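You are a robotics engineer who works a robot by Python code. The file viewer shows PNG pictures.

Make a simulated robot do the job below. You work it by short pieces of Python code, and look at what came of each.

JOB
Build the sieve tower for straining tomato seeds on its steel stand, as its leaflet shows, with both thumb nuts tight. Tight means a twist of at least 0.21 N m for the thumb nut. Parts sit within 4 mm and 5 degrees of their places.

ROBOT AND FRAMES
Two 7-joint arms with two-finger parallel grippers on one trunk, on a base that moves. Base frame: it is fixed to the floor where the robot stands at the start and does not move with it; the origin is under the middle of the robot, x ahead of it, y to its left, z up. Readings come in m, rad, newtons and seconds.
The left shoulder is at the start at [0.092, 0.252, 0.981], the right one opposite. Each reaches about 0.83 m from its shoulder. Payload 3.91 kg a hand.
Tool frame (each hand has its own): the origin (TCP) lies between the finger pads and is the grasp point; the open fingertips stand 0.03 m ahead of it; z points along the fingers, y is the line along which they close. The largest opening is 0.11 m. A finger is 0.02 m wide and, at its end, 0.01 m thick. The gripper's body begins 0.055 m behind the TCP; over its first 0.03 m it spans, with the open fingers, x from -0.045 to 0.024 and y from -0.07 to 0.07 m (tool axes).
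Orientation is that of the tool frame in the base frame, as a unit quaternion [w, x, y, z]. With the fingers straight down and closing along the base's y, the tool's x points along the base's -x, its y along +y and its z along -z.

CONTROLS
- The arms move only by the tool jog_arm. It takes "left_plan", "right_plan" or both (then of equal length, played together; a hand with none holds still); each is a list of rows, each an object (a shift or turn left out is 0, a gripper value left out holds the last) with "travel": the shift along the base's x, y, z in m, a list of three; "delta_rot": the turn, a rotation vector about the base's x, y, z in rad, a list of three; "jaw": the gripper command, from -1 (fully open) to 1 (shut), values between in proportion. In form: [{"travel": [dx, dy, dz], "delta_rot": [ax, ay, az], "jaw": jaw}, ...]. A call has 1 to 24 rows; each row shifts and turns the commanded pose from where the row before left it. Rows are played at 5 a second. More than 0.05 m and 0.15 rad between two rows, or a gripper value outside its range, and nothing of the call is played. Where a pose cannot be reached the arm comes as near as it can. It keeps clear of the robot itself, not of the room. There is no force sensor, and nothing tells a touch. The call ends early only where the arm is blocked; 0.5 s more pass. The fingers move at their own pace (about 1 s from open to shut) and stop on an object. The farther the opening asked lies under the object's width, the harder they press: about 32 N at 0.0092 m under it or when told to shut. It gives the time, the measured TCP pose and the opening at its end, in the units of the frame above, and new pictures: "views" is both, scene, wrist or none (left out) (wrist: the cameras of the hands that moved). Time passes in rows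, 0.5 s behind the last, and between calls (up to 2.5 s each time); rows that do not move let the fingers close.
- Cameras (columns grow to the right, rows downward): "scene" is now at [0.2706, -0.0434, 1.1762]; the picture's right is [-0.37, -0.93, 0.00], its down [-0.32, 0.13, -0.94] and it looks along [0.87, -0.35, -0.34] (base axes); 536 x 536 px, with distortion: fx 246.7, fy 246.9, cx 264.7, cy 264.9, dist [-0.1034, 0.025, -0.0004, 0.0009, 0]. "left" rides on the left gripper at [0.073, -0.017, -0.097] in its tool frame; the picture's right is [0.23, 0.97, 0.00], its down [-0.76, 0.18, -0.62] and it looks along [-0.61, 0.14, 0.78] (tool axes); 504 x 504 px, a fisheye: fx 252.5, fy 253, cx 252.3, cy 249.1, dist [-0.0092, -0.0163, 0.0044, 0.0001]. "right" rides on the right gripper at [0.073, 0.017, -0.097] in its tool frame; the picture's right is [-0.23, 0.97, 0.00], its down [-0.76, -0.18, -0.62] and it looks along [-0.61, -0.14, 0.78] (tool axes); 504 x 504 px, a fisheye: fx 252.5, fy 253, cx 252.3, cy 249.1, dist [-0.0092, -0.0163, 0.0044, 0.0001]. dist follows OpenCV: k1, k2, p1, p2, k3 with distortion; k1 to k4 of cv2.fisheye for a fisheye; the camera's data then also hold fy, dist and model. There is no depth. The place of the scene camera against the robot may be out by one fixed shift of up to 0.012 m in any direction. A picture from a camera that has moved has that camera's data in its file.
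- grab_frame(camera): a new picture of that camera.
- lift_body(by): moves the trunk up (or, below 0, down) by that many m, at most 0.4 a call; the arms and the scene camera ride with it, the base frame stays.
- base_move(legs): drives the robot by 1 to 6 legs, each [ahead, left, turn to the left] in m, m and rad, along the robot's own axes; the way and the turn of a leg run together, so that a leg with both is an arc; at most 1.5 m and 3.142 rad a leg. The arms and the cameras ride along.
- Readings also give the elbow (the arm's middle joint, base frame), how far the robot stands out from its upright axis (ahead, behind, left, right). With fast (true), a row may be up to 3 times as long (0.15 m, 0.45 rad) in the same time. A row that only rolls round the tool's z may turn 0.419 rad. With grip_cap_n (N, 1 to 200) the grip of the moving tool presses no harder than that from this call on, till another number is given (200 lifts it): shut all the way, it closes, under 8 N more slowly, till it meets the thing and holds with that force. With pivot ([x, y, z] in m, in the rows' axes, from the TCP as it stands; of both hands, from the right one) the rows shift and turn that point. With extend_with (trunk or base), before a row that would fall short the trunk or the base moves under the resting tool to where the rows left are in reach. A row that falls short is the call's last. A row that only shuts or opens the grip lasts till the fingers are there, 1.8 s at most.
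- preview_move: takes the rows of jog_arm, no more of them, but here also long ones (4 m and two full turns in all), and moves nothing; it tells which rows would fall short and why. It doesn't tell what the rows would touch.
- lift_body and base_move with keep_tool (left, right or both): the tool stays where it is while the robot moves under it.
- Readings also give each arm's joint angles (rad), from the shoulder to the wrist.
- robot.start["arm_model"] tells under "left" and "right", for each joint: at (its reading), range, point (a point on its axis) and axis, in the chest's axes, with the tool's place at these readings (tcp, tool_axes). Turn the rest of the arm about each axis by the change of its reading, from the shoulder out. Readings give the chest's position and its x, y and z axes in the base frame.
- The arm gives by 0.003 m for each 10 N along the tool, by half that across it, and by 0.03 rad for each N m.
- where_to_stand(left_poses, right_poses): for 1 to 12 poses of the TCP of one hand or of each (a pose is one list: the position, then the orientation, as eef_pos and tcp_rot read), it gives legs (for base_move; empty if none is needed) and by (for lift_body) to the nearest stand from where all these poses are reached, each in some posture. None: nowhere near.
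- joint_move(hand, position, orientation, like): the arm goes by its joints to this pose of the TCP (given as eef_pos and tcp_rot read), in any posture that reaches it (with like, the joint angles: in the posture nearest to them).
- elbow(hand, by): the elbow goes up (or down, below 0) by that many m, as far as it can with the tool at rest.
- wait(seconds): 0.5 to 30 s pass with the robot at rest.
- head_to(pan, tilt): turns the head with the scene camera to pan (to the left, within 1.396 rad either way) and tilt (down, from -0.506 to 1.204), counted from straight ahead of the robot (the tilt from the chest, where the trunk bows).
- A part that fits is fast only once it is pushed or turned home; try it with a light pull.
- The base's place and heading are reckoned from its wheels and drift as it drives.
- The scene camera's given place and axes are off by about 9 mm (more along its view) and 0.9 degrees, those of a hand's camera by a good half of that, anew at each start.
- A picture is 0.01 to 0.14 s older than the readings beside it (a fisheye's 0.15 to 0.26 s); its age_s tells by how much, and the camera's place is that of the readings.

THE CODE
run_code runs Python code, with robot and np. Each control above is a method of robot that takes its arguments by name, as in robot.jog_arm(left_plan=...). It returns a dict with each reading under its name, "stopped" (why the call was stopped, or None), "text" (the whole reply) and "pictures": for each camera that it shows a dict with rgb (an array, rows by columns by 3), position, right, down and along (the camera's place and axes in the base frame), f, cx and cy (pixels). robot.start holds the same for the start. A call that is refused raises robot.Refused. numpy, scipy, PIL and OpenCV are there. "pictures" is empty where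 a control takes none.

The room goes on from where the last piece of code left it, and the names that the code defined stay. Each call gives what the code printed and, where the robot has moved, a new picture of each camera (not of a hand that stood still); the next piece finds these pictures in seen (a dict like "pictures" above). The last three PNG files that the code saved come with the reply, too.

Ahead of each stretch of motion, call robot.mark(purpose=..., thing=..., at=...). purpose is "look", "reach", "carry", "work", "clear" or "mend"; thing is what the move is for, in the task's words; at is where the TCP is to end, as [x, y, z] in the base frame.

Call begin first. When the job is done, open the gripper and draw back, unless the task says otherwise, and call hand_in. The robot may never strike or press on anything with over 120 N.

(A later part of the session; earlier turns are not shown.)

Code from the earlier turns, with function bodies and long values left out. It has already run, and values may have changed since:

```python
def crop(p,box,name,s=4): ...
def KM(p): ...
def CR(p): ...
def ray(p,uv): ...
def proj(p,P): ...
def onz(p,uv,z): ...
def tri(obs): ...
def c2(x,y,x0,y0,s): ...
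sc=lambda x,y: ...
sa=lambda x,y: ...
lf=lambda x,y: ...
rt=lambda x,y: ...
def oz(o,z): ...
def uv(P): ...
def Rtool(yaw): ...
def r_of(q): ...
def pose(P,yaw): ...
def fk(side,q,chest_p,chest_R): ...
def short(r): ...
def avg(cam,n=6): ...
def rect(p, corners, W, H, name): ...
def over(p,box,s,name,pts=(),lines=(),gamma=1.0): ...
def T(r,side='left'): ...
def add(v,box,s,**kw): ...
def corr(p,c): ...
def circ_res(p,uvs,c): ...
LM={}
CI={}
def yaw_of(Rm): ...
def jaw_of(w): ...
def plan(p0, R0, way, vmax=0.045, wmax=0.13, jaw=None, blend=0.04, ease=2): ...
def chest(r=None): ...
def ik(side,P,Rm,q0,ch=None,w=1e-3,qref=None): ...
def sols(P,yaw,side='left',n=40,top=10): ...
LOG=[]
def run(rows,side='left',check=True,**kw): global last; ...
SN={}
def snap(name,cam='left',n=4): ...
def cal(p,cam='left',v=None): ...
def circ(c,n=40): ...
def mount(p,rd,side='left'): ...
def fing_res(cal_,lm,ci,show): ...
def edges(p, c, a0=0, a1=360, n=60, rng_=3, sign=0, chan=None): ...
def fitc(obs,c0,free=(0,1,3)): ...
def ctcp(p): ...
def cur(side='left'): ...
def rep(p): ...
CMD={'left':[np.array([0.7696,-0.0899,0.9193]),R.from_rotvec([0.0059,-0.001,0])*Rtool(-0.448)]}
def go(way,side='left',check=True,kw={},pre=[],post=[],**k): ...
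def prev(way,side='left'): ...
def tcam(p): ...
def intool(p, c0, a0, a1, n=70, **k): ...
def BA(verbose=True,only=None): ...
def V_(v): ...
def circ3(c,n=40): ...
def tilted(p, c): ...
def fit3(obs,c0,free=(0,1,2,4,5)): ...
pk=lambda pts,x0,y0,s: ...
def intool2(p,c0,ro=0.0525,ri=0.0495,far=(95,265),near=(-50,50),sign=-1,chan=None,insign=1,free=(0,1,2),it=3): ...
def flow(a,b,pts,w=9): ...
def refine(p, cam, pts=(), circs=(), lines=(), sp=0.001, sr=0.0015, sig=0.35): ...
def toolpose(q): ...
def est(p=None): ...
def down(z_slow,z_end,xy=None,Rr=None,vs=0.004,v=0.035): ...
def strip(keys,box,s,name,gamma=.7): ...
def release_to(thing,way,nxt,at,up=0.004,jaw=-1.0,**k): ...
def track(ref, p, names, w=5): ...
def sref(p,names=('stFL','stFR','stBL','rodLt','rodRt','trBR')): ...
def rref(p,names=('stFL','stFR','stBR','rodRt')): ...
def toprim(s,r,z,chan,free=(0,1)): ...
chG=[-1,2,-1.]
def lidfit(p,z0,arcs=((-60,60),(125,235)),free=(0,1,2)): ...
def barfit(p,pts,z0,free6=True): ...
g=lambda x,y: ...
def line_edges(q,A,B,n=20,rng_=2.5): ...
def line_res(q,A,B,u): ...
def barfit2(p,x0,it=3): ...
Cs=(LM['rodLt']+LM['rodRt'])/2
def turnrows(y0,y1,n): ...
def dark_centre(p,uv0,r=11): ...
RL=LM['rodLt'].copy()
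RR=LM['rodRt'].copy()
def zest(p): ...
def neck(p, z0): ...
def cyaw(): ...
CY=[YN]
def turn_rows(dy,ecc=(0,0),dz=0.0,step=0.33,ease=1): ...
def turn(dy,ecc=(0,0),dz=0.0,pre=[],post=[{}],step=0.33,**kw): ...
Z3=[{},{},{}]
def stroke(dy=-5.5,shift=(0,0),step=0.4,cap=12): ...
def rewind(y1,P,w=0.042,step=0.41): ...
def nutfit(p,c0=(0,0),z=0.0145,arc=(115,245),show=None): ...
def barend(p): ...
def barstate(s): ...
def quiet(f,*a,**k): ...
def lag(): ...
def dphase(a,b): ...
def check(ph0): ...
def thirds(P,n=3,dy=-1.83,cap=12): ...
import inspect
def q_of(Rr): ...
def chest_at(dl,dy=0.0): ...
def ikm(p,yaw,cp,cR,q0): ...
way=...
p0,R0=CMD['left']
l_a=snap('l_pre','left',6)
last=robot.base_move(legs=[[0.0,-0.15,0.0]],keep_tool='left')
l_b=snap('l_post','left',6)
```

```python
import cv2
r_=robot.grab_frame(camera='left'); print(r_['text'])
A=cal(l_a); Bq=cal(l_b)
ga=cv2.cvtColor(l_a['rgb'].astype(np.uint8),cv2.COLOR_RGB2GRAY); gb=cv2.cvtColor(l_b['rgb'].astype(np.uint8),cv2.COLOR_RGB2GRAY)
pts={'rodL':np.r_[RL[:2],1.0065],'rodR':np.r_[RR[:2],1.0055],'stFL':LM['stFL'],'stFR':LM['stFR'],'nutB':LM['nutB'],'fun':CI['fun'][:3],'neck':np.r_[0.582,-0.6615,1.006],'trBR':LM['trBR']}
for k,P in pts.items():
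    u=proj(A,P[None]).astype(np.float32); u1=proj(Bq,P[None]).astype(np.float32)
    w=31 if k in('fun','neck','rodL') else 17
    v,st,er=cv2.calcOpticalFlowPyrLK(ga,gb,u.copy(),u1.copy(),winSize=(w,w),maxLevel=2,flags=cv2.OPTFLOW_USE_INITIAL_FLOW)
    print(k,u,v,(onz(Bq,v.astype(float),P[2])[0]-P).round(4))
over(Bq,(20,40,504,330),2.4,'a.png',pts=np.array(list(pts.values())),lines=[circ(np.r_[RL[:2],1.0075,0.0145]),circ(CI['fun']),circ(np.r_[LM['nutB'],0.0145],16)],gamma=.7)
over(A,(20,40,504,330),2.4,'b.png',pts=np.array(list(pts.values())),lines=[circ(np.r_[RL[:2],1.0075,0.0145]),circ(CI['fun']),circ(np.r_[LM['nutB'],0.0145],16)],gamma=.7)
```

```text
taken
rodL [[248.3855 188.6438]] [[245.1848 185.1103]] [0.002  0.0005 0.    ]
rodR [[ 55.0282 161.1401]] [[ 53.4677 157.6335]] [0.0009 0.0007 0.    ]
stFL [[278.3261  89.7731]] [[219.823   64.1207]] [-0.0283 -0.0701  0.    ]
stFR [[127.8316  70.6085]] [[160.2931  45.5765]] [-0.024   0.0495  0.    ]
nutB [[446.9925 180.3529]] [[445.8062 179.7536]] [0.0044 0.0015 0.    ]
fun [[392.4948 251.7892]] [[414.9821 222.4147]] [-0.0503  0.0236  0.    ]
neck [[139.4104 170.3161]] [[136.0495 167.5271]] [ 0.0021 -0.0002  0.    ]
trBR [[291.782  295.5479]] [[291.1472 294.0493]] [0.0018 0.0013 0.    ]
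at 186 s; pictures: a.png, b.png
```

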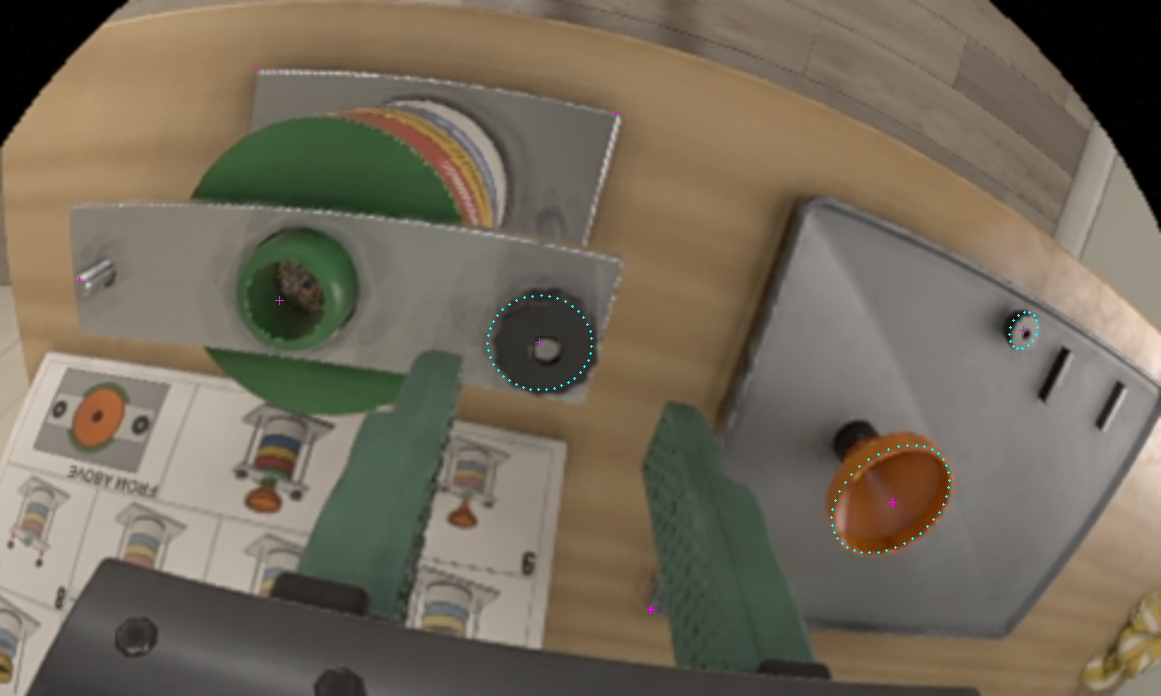

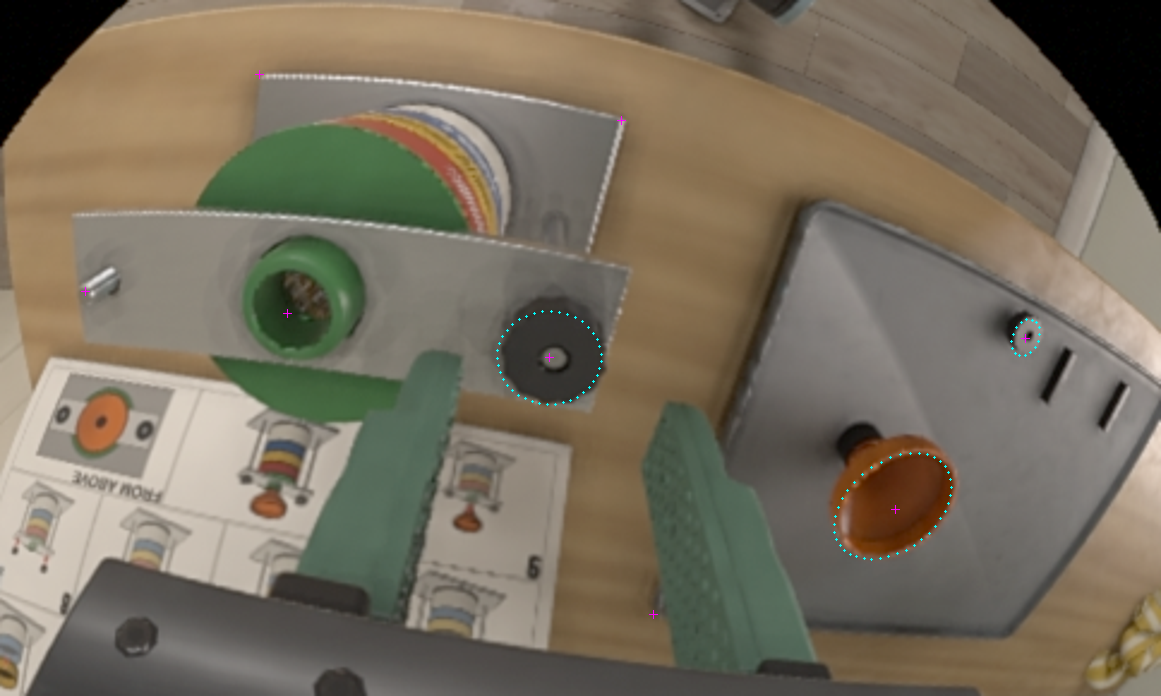

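```python
CMD['left']=[np.array([0.5962,-0.5826,1.0702]),Rtool(-0.2)]
p0,R0=CMD['left']; T=np.array([0.6222,-0.252])
way=[(np.array([0.607,-0.43,1.06]),Rtool(1.25)),(np.r_[T,0.955],Rtool(2.75)),(np.r_[T,0.888],Rtool(2.95))]
rows=plan(p0,R0,way,vmax=0.042,wmax=0.26,blend=0.035); print(len(rows))
print(robot.preview_move(left_plan=rows+[{'travel':[0,0,-0.035]}])['text'])
go(way,kw=dict(fast=True),post=[{},{}],vmax=0.042,wmax=0.26,blend=0.035); CY[0]=2.95
pB=snap('lB0',n=6); rep(pB); est(pB)
q=cal(pB)
over(q,(150,100,370,300),5,'a.png',pts=[LM['nutB']],lines=[circ(np.r_[LM['nutB'],0.0145],24)],gamma=.7)
```

```text
15
every row is in reach
t 189.7 p [ 0.6206 -0.2504  0.8879] yaw 2.947 tilt [-0.0014  0.0062] w 0.0456 q [2.382, 1.874, -1.778, 2.276, -1.597, 1.66, 0.74] chest [0.1687, -0.5477, 1.0889]
cam tcp [ 0.6218 -0.2514  0.888 ] yaw 2.9465 tilt [-0.0015  0.0042] | reading-cam [-0.0012  0.001  -0.0001] [0.0001 0.002  0.0008]
est [ 0.6211 -0.2509  0.8884] est-cmd [-0.0011  0.0011  0.0004]
at 190 s; pictures: scene, left, a.png
```

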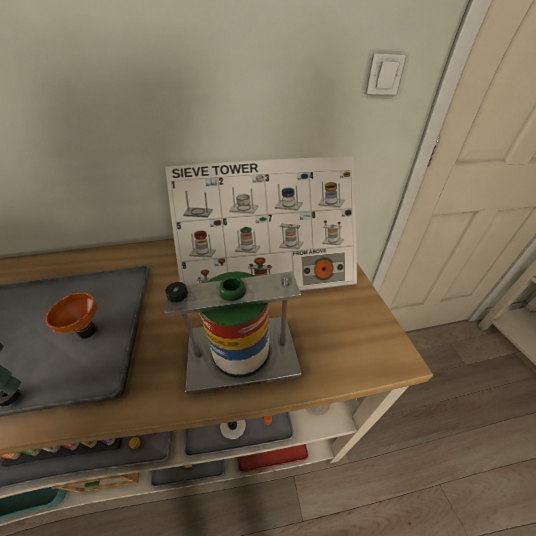

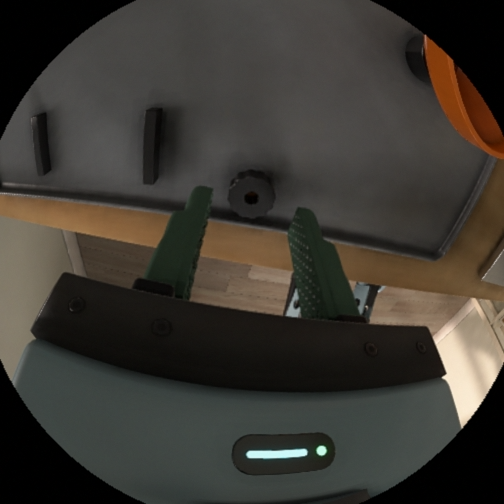

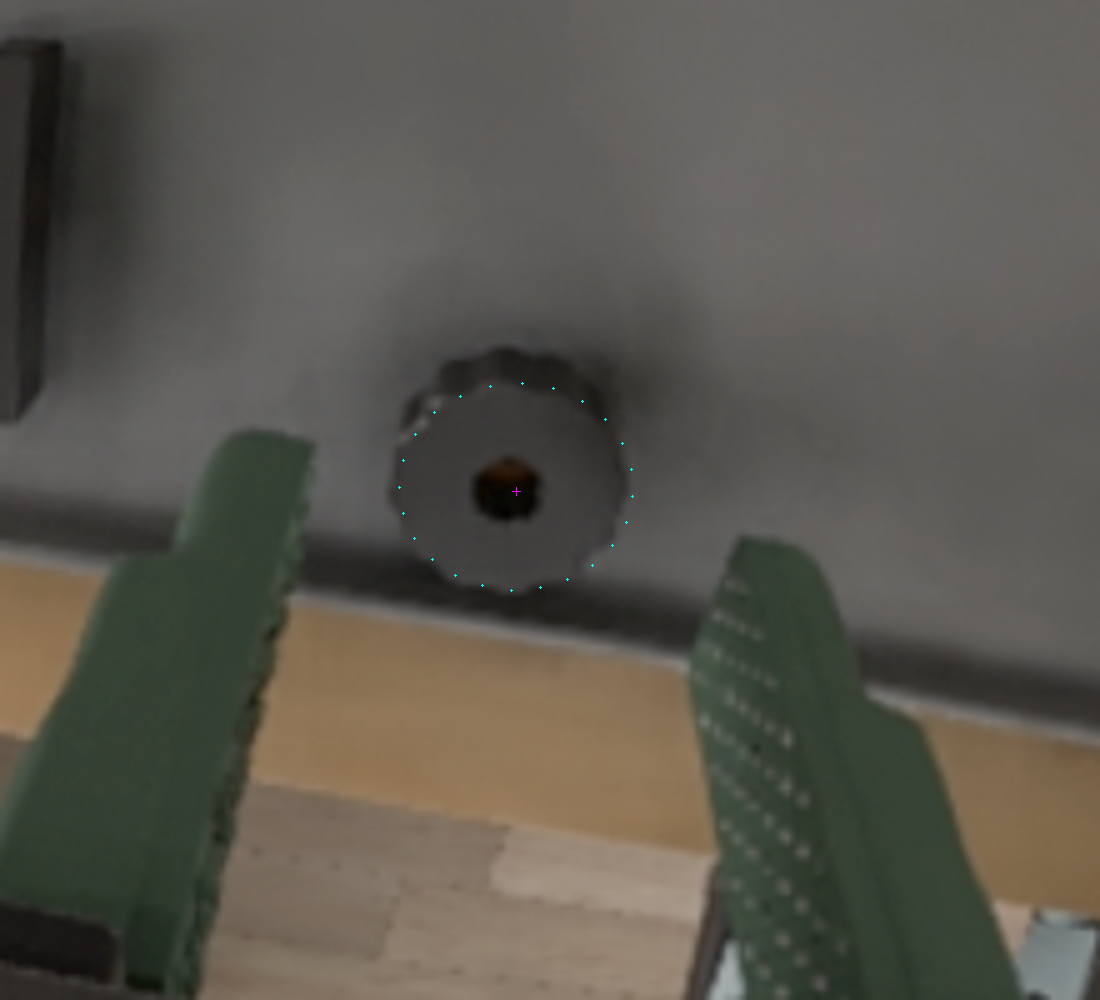

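```python
uv=dark_centre(pB,c2(507,489,150,100,5),r=11); print(uv)
X=onz(tcam(pB),uv[None],0.8882-0.8407)[0]; print('nut in tool',X)
print('fit',fitc([(tcam(pB),edges(tcam(pB),np.r_[X,0.0145],110,250,40,rng_=2.5))],np.r_[X,0.0145],free=(0,1)))
d=ctcp(pB)[1].apply(X)[:2]; print('shift',d)
```

```text
[250.9669 197.8383]
nut in tool [-0.0006 -0.0005  0.0475]
fit (array([-0.0006, -0.0005,  0.0475,  0.0145]), 0.64)
shift [-0.0007  0.0006]
at 190 s; pictures: none, as the robot has not moved
```

```python
T=CMD['left'][0][:2]+[-0.0004,0.0008]
go([(np.r_[T,0.8548],Rtool(2.95))],vmax=0.015,ease=1,post=[{},{}])
pB=snap('lB1',n=6); rep(pB); est(pB)
uv=dark_centre(pB,(251,228.5),r=13); print(uv, onz(tcam(pB),uv[None],0.0145)[0], nutfit(pB))
print([ (k,nutfit(SN[k])['c']) for k in list(SN) if k.startswith('l') and k[1:].isdigit() and int(k[1:])>=43][-16:])
over(tcam(pB),(180,150,330,290),7,'a.png',pts=[np.array([0,0,0.0145])],lines=[circ([0,0,0.0145,0.0145],24)],gamma=.6)
```

```text
t 191.0 p [ 0.6224 -0.2503  0.854 ] yaw 2.945 tilt [0.0006 0.006 ] w 0.0456 q [2.318, 1.873, -1.848, 2.262, -1.667, 1.546, 0.73] chest [0.1688, -0.5477, 1.0889]
cam tcp [ 0.6237 -0.2498  0.8538] yaw 2.9448 tilt [-0.002   0.0053] | reading-cam [-0.0013 -0.0005  0.0002] [0.0026 0.0007 0.0004]
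est [ 0.623  -0.2498  0.8542] est-cmd [ 0.0012  0.0014 -0.0006]
[253.4831 230.9427] [-0.0023  0.0013  0.0145] {'c': array([0.0006, 0.0007]), 'phase': -0.6, 'amp': 1.05, 'rms': 0.98}
[('l48', array([-0.0008,  0.    ])), ('l49', array([-0.0008, -0.0001])), ('l50', array([-0.001 , -0.0001])), ('l51', array([-0.0013,  0.0007])), ('l52', array([-0.001 ,  0.0005])), ('l53', array([-0.0001, -0.0001])), ('l54', array([0.0003, 0.0003])), ('l55', array([ 0.0001, -0.0002])), ('l61', array([-0.0009,  0.0001])), ('l62', array([-0.0008,  0.0003])), ('l63', array([-0.0006, -0.    ])), ('l64', array([-0.0006, -0.    ])), ('l65', array([ 0.0003, -0.0002])), ('l66', array([ 0.0005, -0.    ])), ('l67', array([ 0.0013, -0.0003])), ('l68', array([ 0.001 , -0.0003]))]
at 191 s; pictures: scene, left, a.png
```

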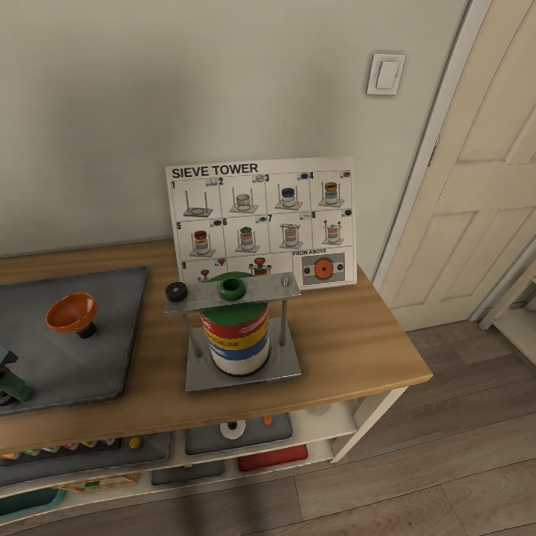

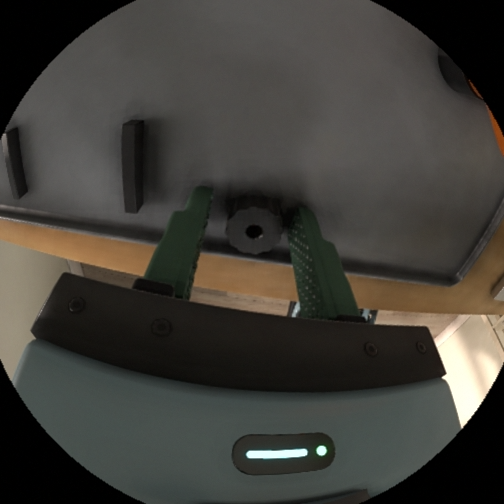

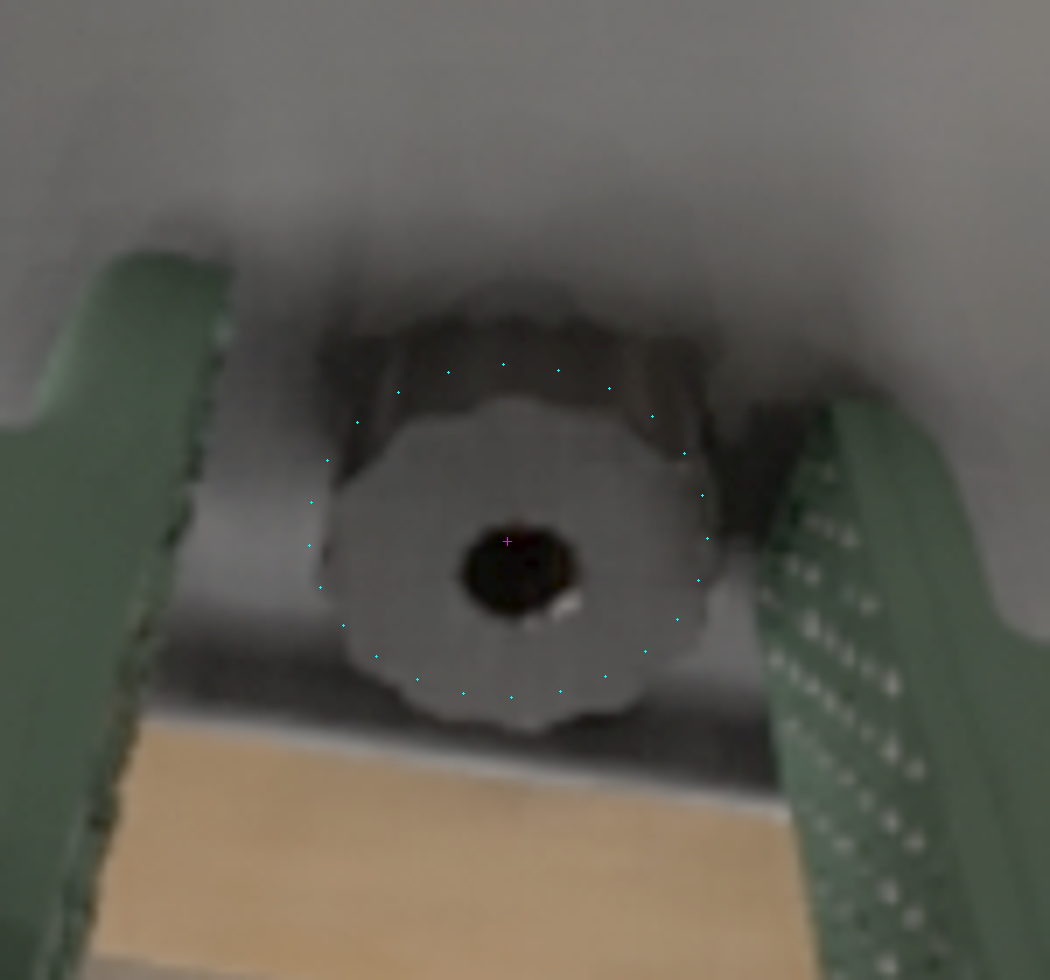

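```python
d=Rtool(2.95).apply([-0.0017,0.0006,0]); d[2]=0.0005; print(d)
run([{'travel':d.tolist()},{'jaw':1.0}],check=False,grip_cap_n=20); CMD['left'][0]=CMD['left'][0]+d
pB=snap('lB2',n=6); rep(pB); est(pB)
uv=dark_centre(pB,(251,228.5),r=13); print(uv, onz(tcam(pB),uv[None],0.0142)[0])
over(tcam(pB),(180,150,330,290),7,'a.png',pts=[np.array([0,0,0.0142])],lines=[circ([0,0,0.0142,0.0145],24)],gamma=.6)
```

```text
[-0.0018 -0.0003  0.0005]
t 192.2 p [ 0.6208 -0.2497  0.855 ] yaw 2.945 tilt [0.0006 0.006 ] w 0.0291 q [2.316, 1.876, -1.845, 2.271, -1.665, 1.55, 0.735] chest [0.1688, -0.5477, 1.0889]
cam tcp [ 0.6201 -0.2521  0.8556] yaw 2.9460 tilt [-0.0018  0.0039] | reading-cam [ 0.0007  0.0024 -0.0006] [ 0.0024  0.0021 -0.0007]
est [ 0.6203 -0.2506  0.8553] est-cmd [0.0003 0.0009 0.    ]
[254.3477 225.574 ] [0.0012 0.0009 0.0142]
at 192 s; pictures: scene, left, a.png
```

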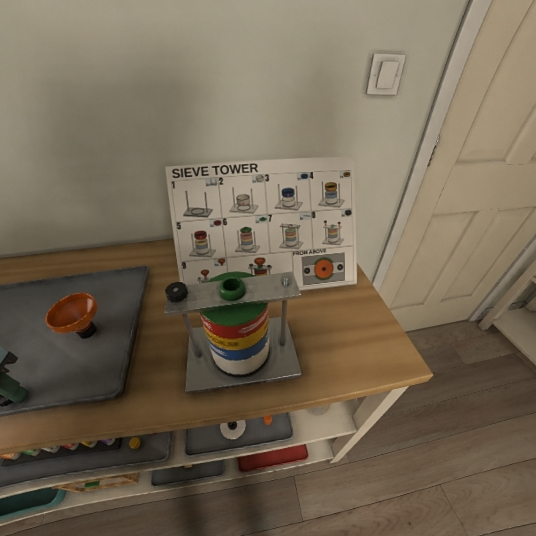

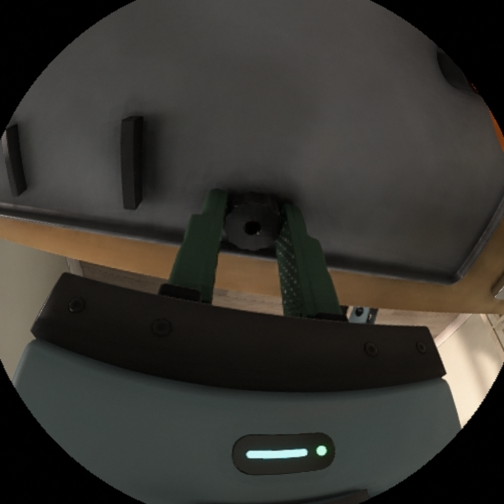

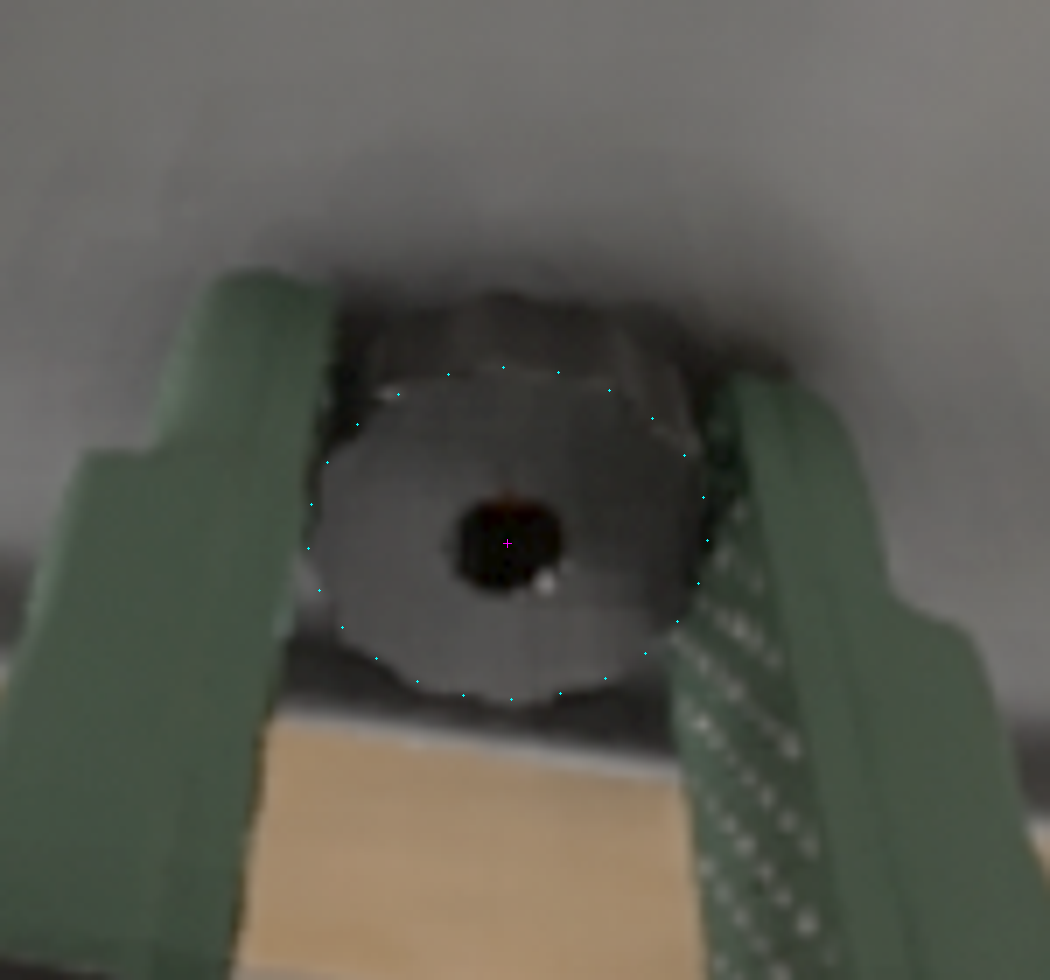

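```python
p0,R0=CMD['left']; T=RR[:2]+[0.0005,-0.0007]
robot.mark(purpose='carry',thing='second thumb nut',at=[float(T[0]),float(T[1]),1.026])
way=[(np.r_[p0[:2],0.93],Rtool(3.0)),(np.array([0.600,-0.46,1.09]),Rtool(3.4)),(np.r_[T,1.09],Rtool(3.85)),(np.r_[T,1.062],Rtool(3.9))]
rows=plan(p0,R0,way,vmax=0.044,blend=0.035); print(len(rows))
go(way,post=[{},{}],vmax=0.044,blend=0.035); CY[0]=3.9
pH=snap('lB3',n=8); sH=snap('sB3','scene',8); rep(pH); est(pH)
over(tcam(pH),(170,130,340,290),6,'a.png',pts=[np.array([0,0,0.0142]),np.array([0,0,0.0555]),np.array([0,0,0.0695])],lines=[circ([0,0,0.0142,0.0145],24),circ([0,0,0.0555,0.004],12)],gamma=.6)
over(cal(sH,'scene'),(230,220,340,330),9,'b.png',pts=[np.r_[RR[:2],1.0065]],gamma=.7)
```

```text
17
t 196.1 p [ 0.5668 -0.7405  1.0617] yaw -2.385 tilt [-0.0026  0.0011] w 0.0291 q [2.571, 0.274, -1.667, 1.513, -1.133, 1.627, 2.513] chest [0.1683, -0.5484, 1.0908]
cam tcp [ 0.5659 -0.7403  1.0633] yaw -2.3871 tilt [-0.0004 -0.0005] | reading-cam [ 0.0009 -0.0002 -0.0016] [-0.0022  0.0016  0.0016]
est [ 0.5663 -0.7405  1.0626] est-cmd [-0.0003 -0.0003  0.0006]
at 196 s; pictures: scene, left, a.png, b.png
```

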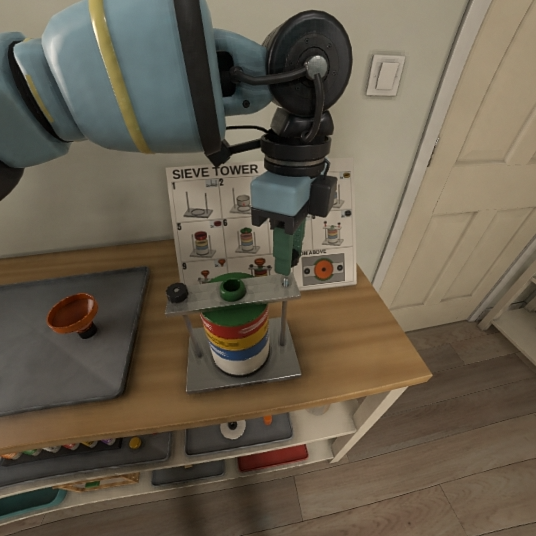

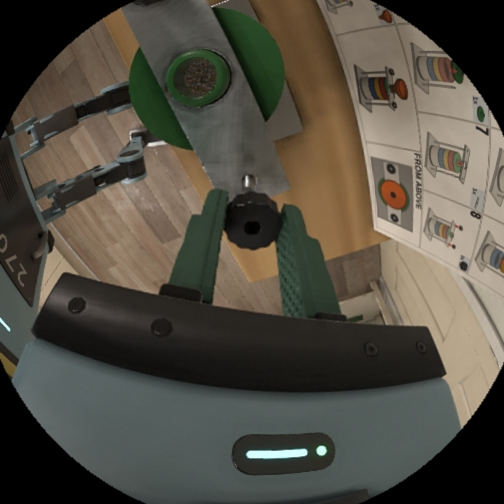

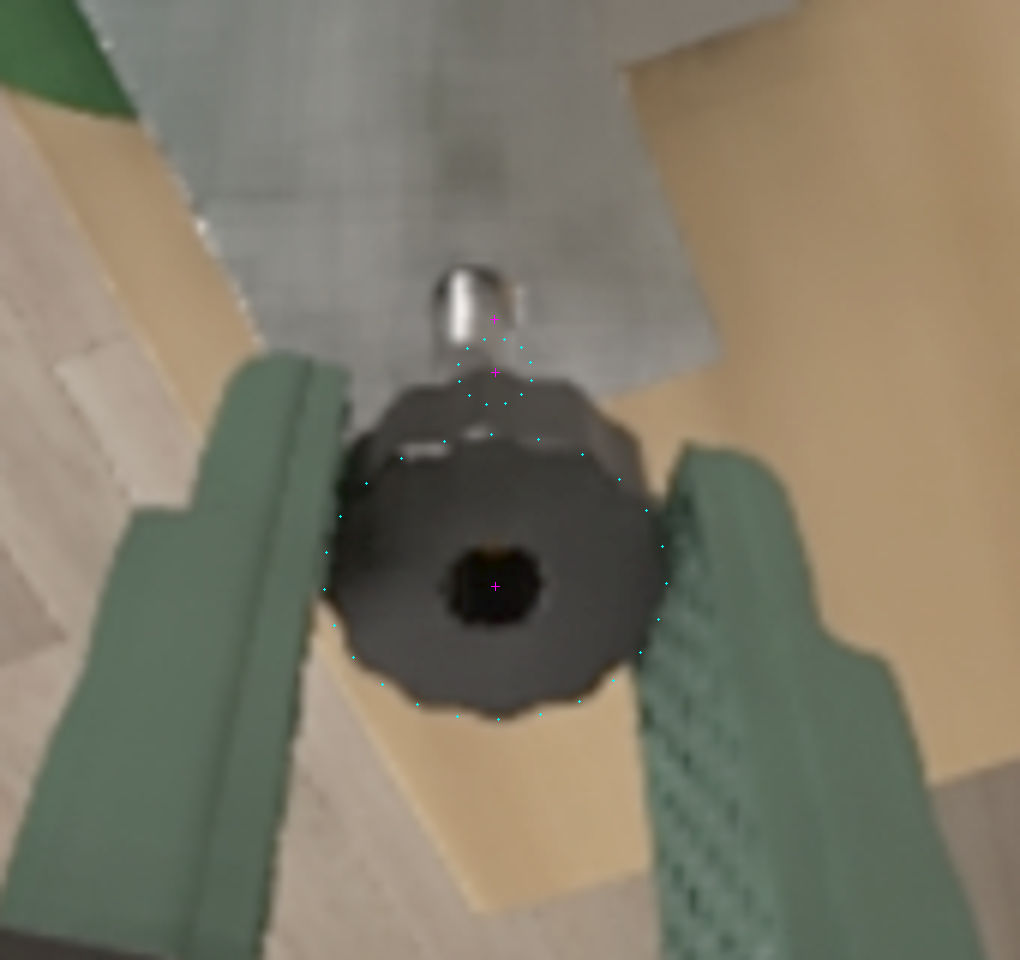

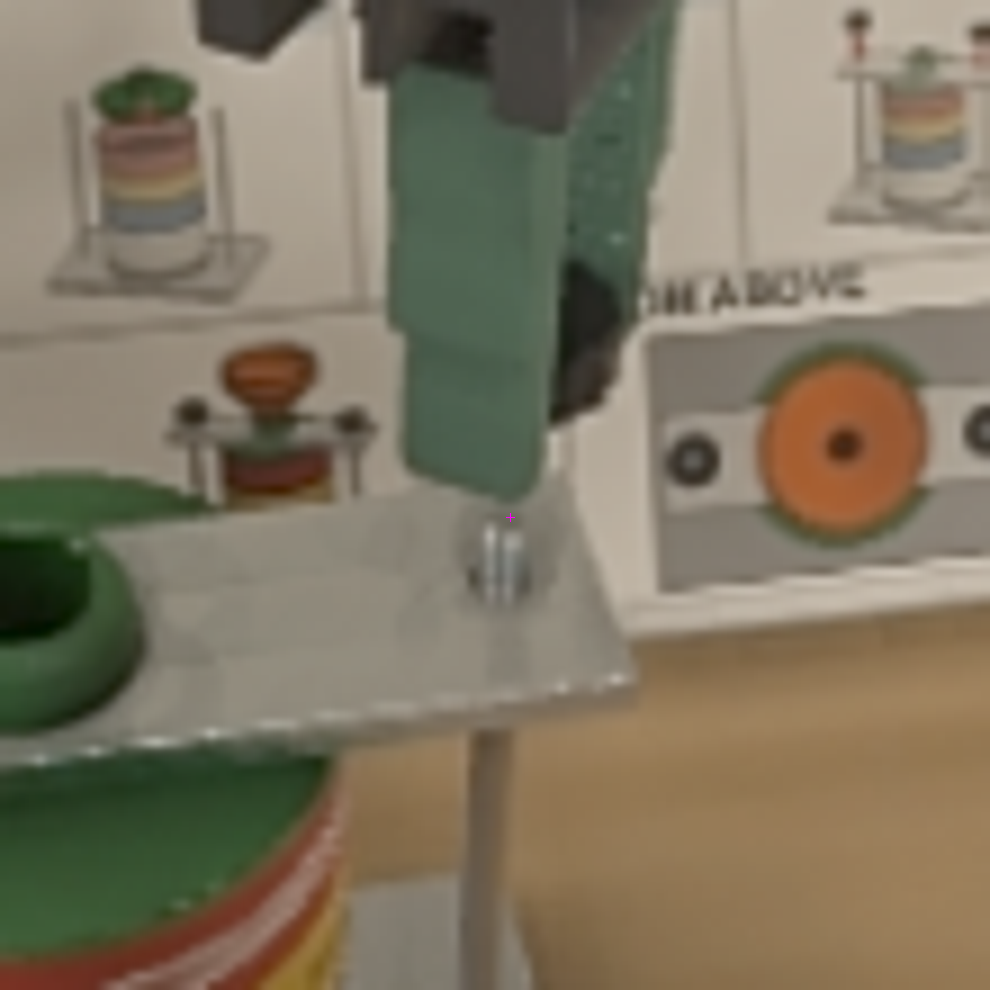

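```python
q=tcam(pH)
over(q,(230,165,272,205),22,'a.png',gamma=1.0)
for k in ('l44','l45','l46','l47'):
    if k in SN: print(k,SN[k]['rd']['left_eef_pos'],round(yaw_of(r_of(SN[k]['rd']['left_tcp_rot']).as_matrix()),3))
over(tcam(SN['l44']),(230,165,272,205),22,'b.png',gamma=1.0)
# neck fit gives a second estimate
qn=cal(pH)
over(qn,(140,20,270,130),8,'c.png',lines=[circ([0.582,-0.6615,1.006,0.0122]),circ([0.582,-0.6615,0.9925,0.0175]),circ([0.582,-0.6615,0.983,0.0531],80)],gamma=.8)
```

```text
l44 [0.5951, -0.5867, 1.062] 2.696
l45 [0.5956, -0.5856, 1.0356] 2.696
l46 [0.5959, -0.5842, 1.0327] 2.696
l47 [0.597, -0.5861, 1.028] 2.696
at 196 s; pictures: a.png, b.png, c.png
```

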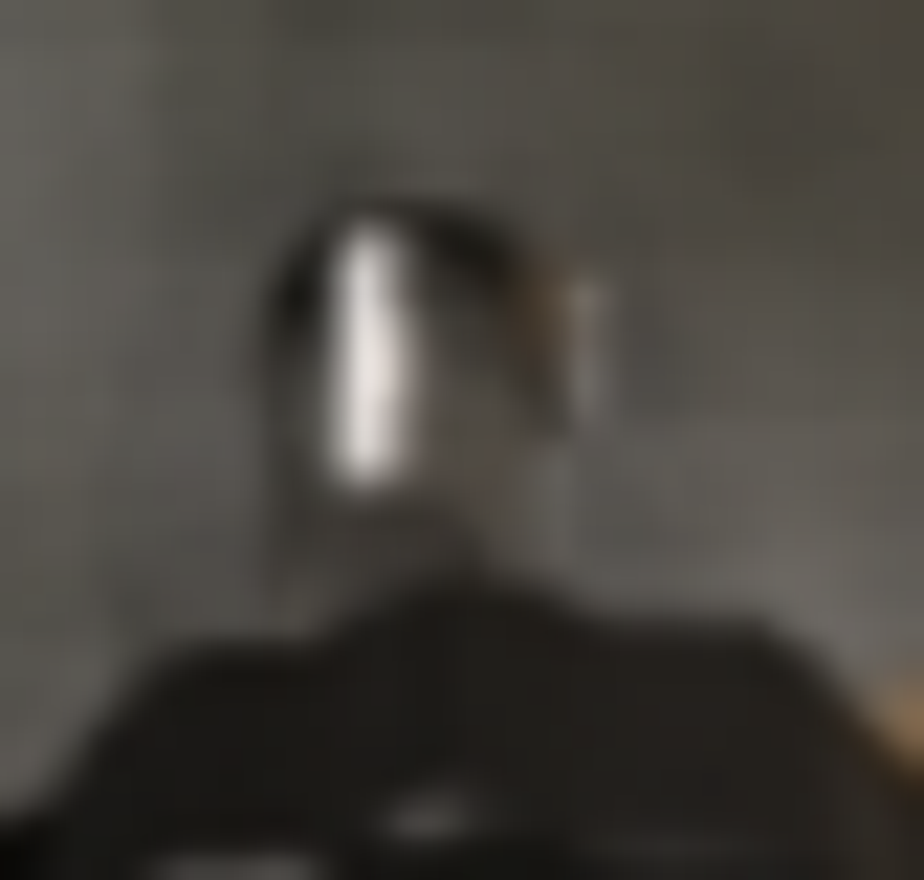

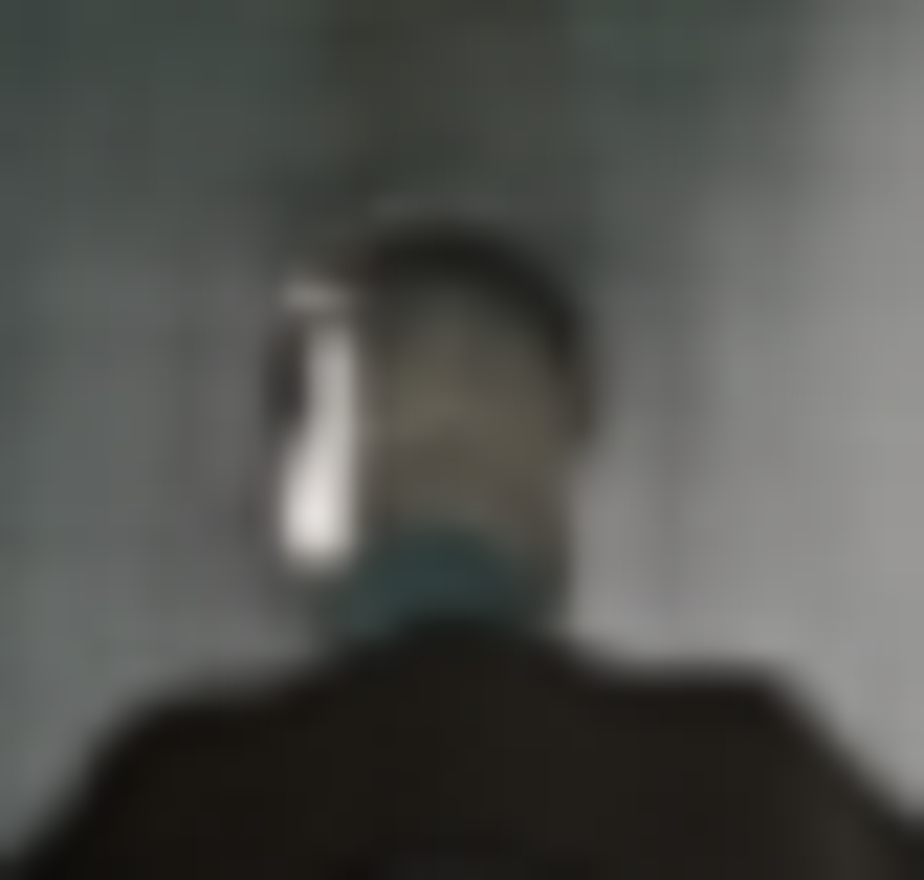

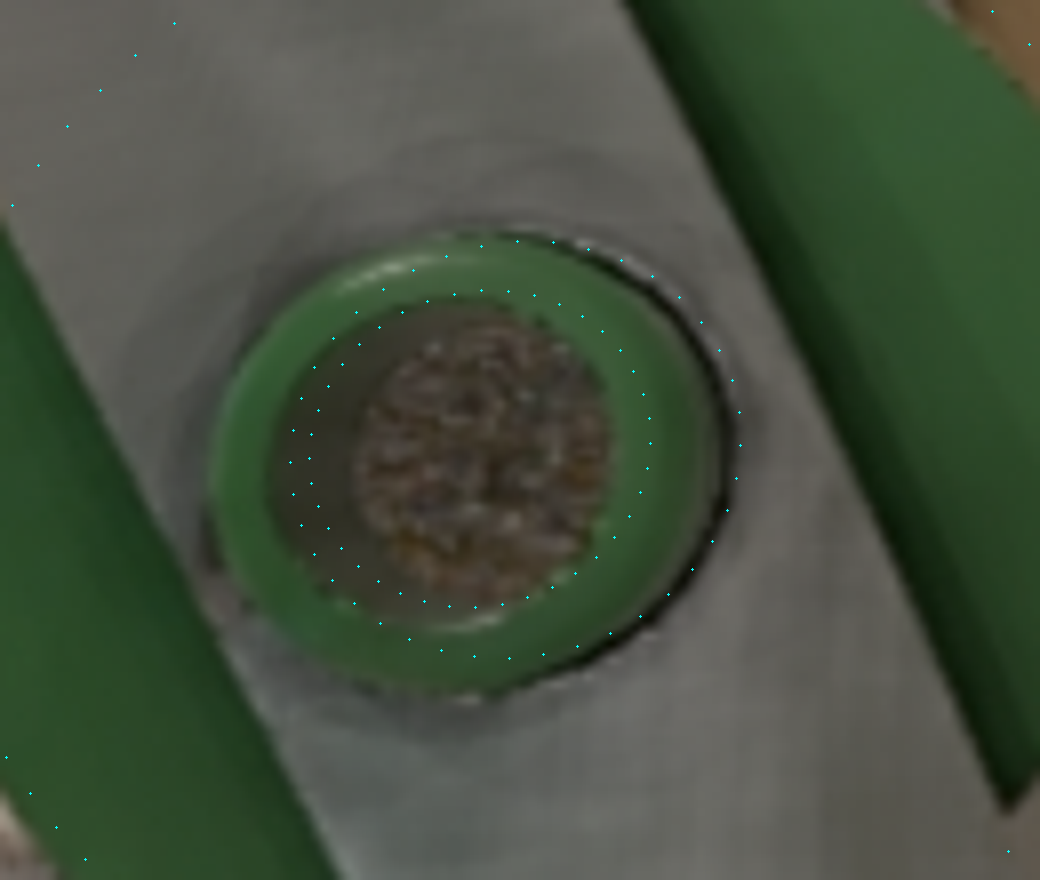

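```python
def rodc(p,xl,xr,ytop,z):
    q=tcam(p); L=c2(xl,ytop+115,230,165,22); Rr=c2(xr,ytop+115,230,165,22); Tp=c2((xl+xr)/2,ytop,230,165,22)
    c,_=fitc([(q,np.array([L,Rr,Tp]))],[0,0,z,0.004],free=(0,1)); return c
a_=rodc(SN['l44'],280,572,525,0.0555); b_=rodc(pH,272,565,487,0.056); print(a_,b_)
print('rod B in base',est(pH)+Rtool(3.9).apply(b_[:3]), 'rod A', np.array(SN['l44']['rd']['left_eef_pos'])+Rtool(2.7).apply(a_[:3]))
e=edges(qn,[0.5805,-0.659,1.006,0.0122],0,360,60,rng_=5,sign=1,chan=chG); print(fitc([(qn,e)],[0.5805,-0.659,1.006,0.0122],free=(0,1,3)))
```

```text
[-0.0022 -0.0016  0.0555  0.004 ] [-0.0012 -0.002   0.056   0.004 ]
est [ 0.5663 -0.7405  1.0626] est-cmd [-0.0003 -0.0003  0.0006]
rod B in base [ 0.5641 -0.7399  1.0066] rod A [ 0.5938 -0.5844  1.0065]
(array([ 0.5791, -0.6607,  1.006 ,  0.0125]), 0.22)
at 196 s; pictures: none, as the robot has not moved
```

```python
T=CMD['left'][0][:2]+[-0.0015,0.0014]
p0,R0=CMD['left']
rows=plan(p0,R0,[(np.r_[T,1.043],R0)],vmax=0.012,ease=1)+[{'travel':[0,0,-0.003]}]*3+[{},{}]
run(rows); CMD['left']=[np.r_[T,1.034],R0]
pH=snap('lB4',n=8); sH=snap('sB4','scene',8); rep(pH); est(pH); print(nutfit(pH))
over(tcam(pH),(190,160,320,280),7,'a.png',pts=[np.array([0,0,0.0142])],lines=[circ([0,0,0.0142,0.0145],24)],gamma=.6)
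over(cal(sH,'scene'),(230,220,340,330),9,'b.png',gamma=.7)
```

```text
t 197.8 p [ 0.5649 -0.7376  1.0334] yaw -2.385 tilt [-0.0007  0.0019] w 0.0291 q [2.534, 0.291, -1.689, 1.571, -1.168, 1.578, 2.539] chest [0.1683, -0.5484, 1.0908]
cam tcp [ 0.566  -0.7382  1.0345] yaw -2.3879 tilt [ 0.0015 -0.0002] | reading-cam [-0.0011  0.0006 -0.0011] [-0.0022  0.0021  0.0025]
est [ 0.5652 -0.7381  1.0343] est-cmd [-0.      0.0008  0.0003]
{'c': array([ 0.    , -0.0001]), 'phase': 13.2, 'amp': 0.38, 'rms': 0.06}
at 198 s; pictures: scene, left, a.png, b.png
```

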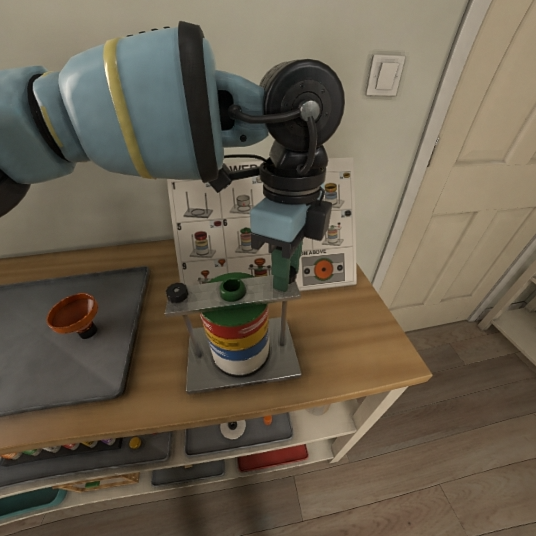

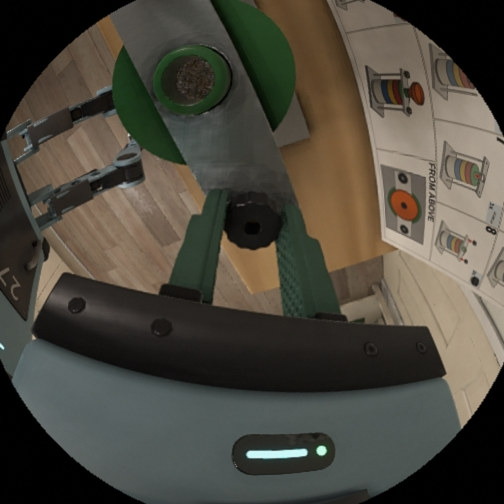

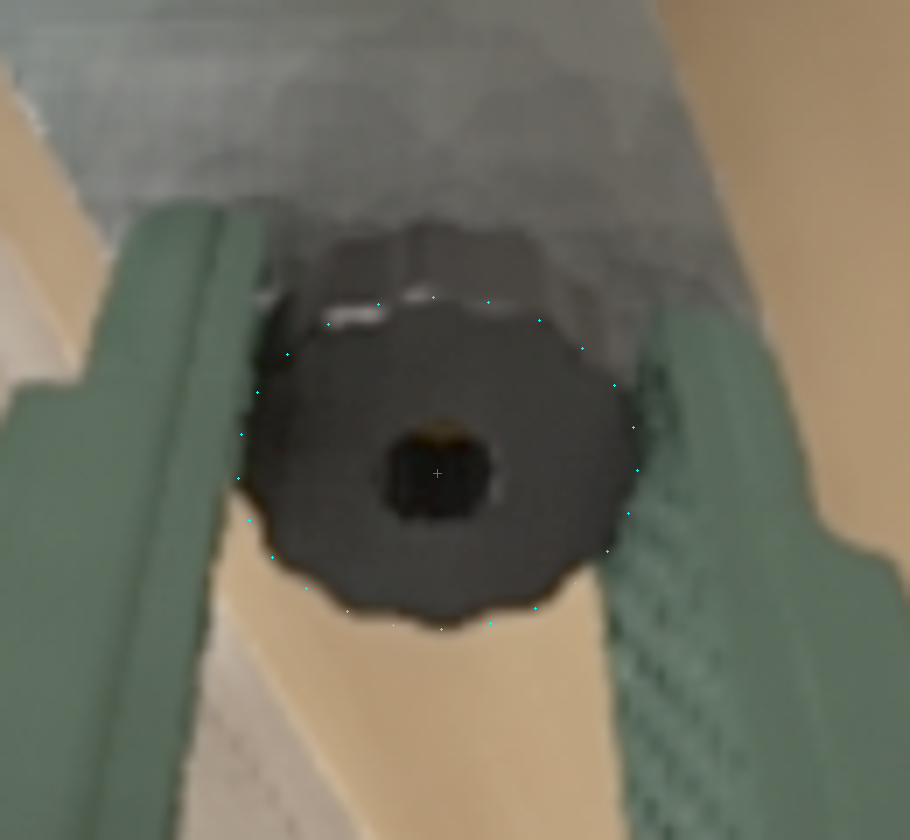

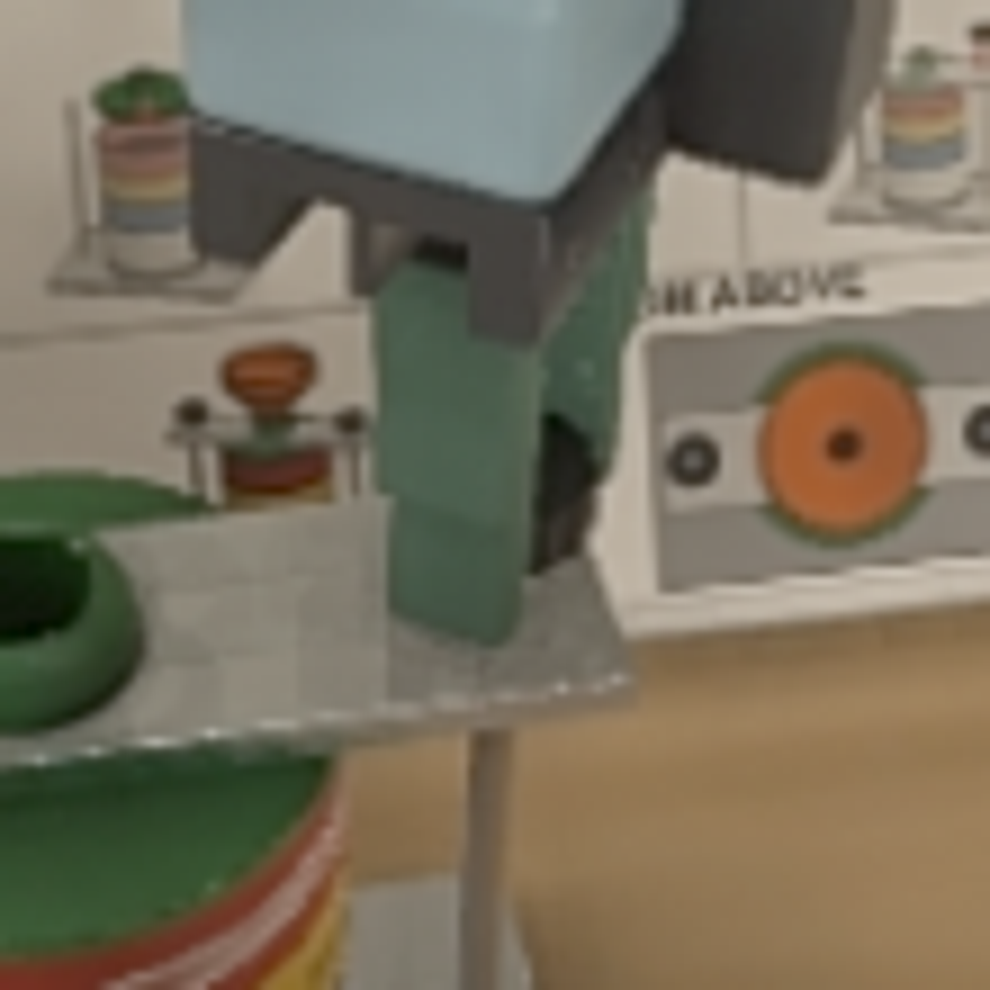

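```python
robot.mark(purpose='work',thing='second thumb nut',at=[float(T[0]),float(T[1]),1.025])
run([{'travel':[0,0,-0.0085/3]}]*3+[{}],check=False,grip_cap_n=12); CMD['left'][0]=np.r_[T,1.0255]
pH=snap('lB5',n=6); est(pH); nfB=nutfit(pH); print(nfB)
```

```text
t 198.7 p [ 0.5651 -0.7385  1.0274] yaw -2.385 tilt [-0.0026  0.0011] w 0.0292 q [2.524, 0.291, -1.695, 1.578, -1.178, 1.567, 2.543] chest [0.1681, -0.5483, 1.0908]
est [ 0.5653 -0.7389  1.028 ] est-cmd [ 0.0001 -0.      0.0025]
{'c': array([-0.0001, -0.0001]), 'phase': 13.0, 'amp': 0.36, 'rms': 0.34}
at 199 s; pictures: scene, left
```

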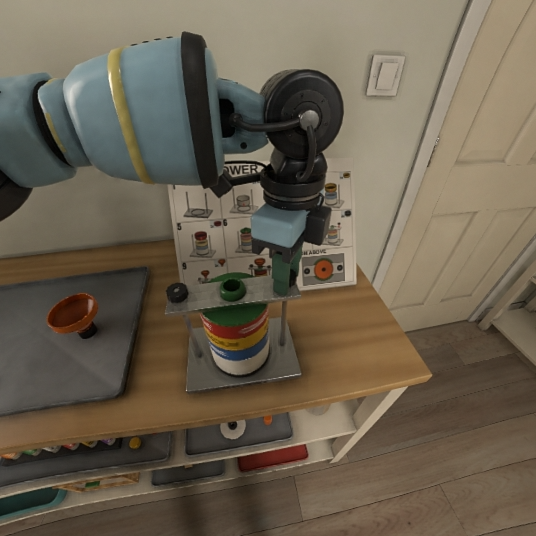

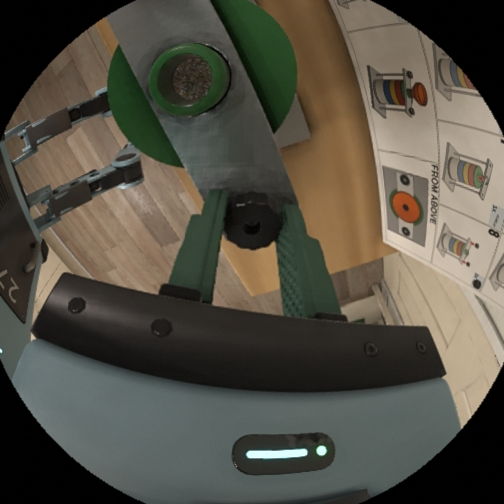

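```python
TOT=[0.0]
turn(-5.5,dz=-0.0008,step=0.33,post=Z3); TOT[0]+=5.5
pH=snap('lB6',n=6); sH=snap('sB6','scene',6); est(pH); print(nutfit(pH),nfB)
over(tcam(pH),(190,160,320,280),7,'a.png',pts=[np.array([0,0,0.0142])],lines=[circ([0,0,0.0142,0.0145],24)],gamma=.6)
over(cal(sH,'scene'),(150,220,340,330),6,'b.png',gamma=.7)
```

```text
t 203.0 p [ 0.5654 -0.7379  1.0275] yaw -1.605 tilt [-0.0056  0.0029] w 0.0292 q [2.323, 0.29, -1.415, 1.58, -1.368, 1.775, -2.896] chest [0.1695, -0.5485, 1.0865]
yaw cmd -1.6000 lag -0.0047
est [ 0.5655 -0.7383  1.0271] est-cmd [0.0004 0.0006 0.0024]
{'c': array([-0.0001, -0.    ]), 'phase': 12.5, 'amp': 0.39, 'rms': 0.07} {'c': array([-0.0001, -0.0001]), 'phase': 13.0, 'amp': 0.36, 'rms': 0.34}
at 203 s; pictures: scene, left, a.png, b.png
```

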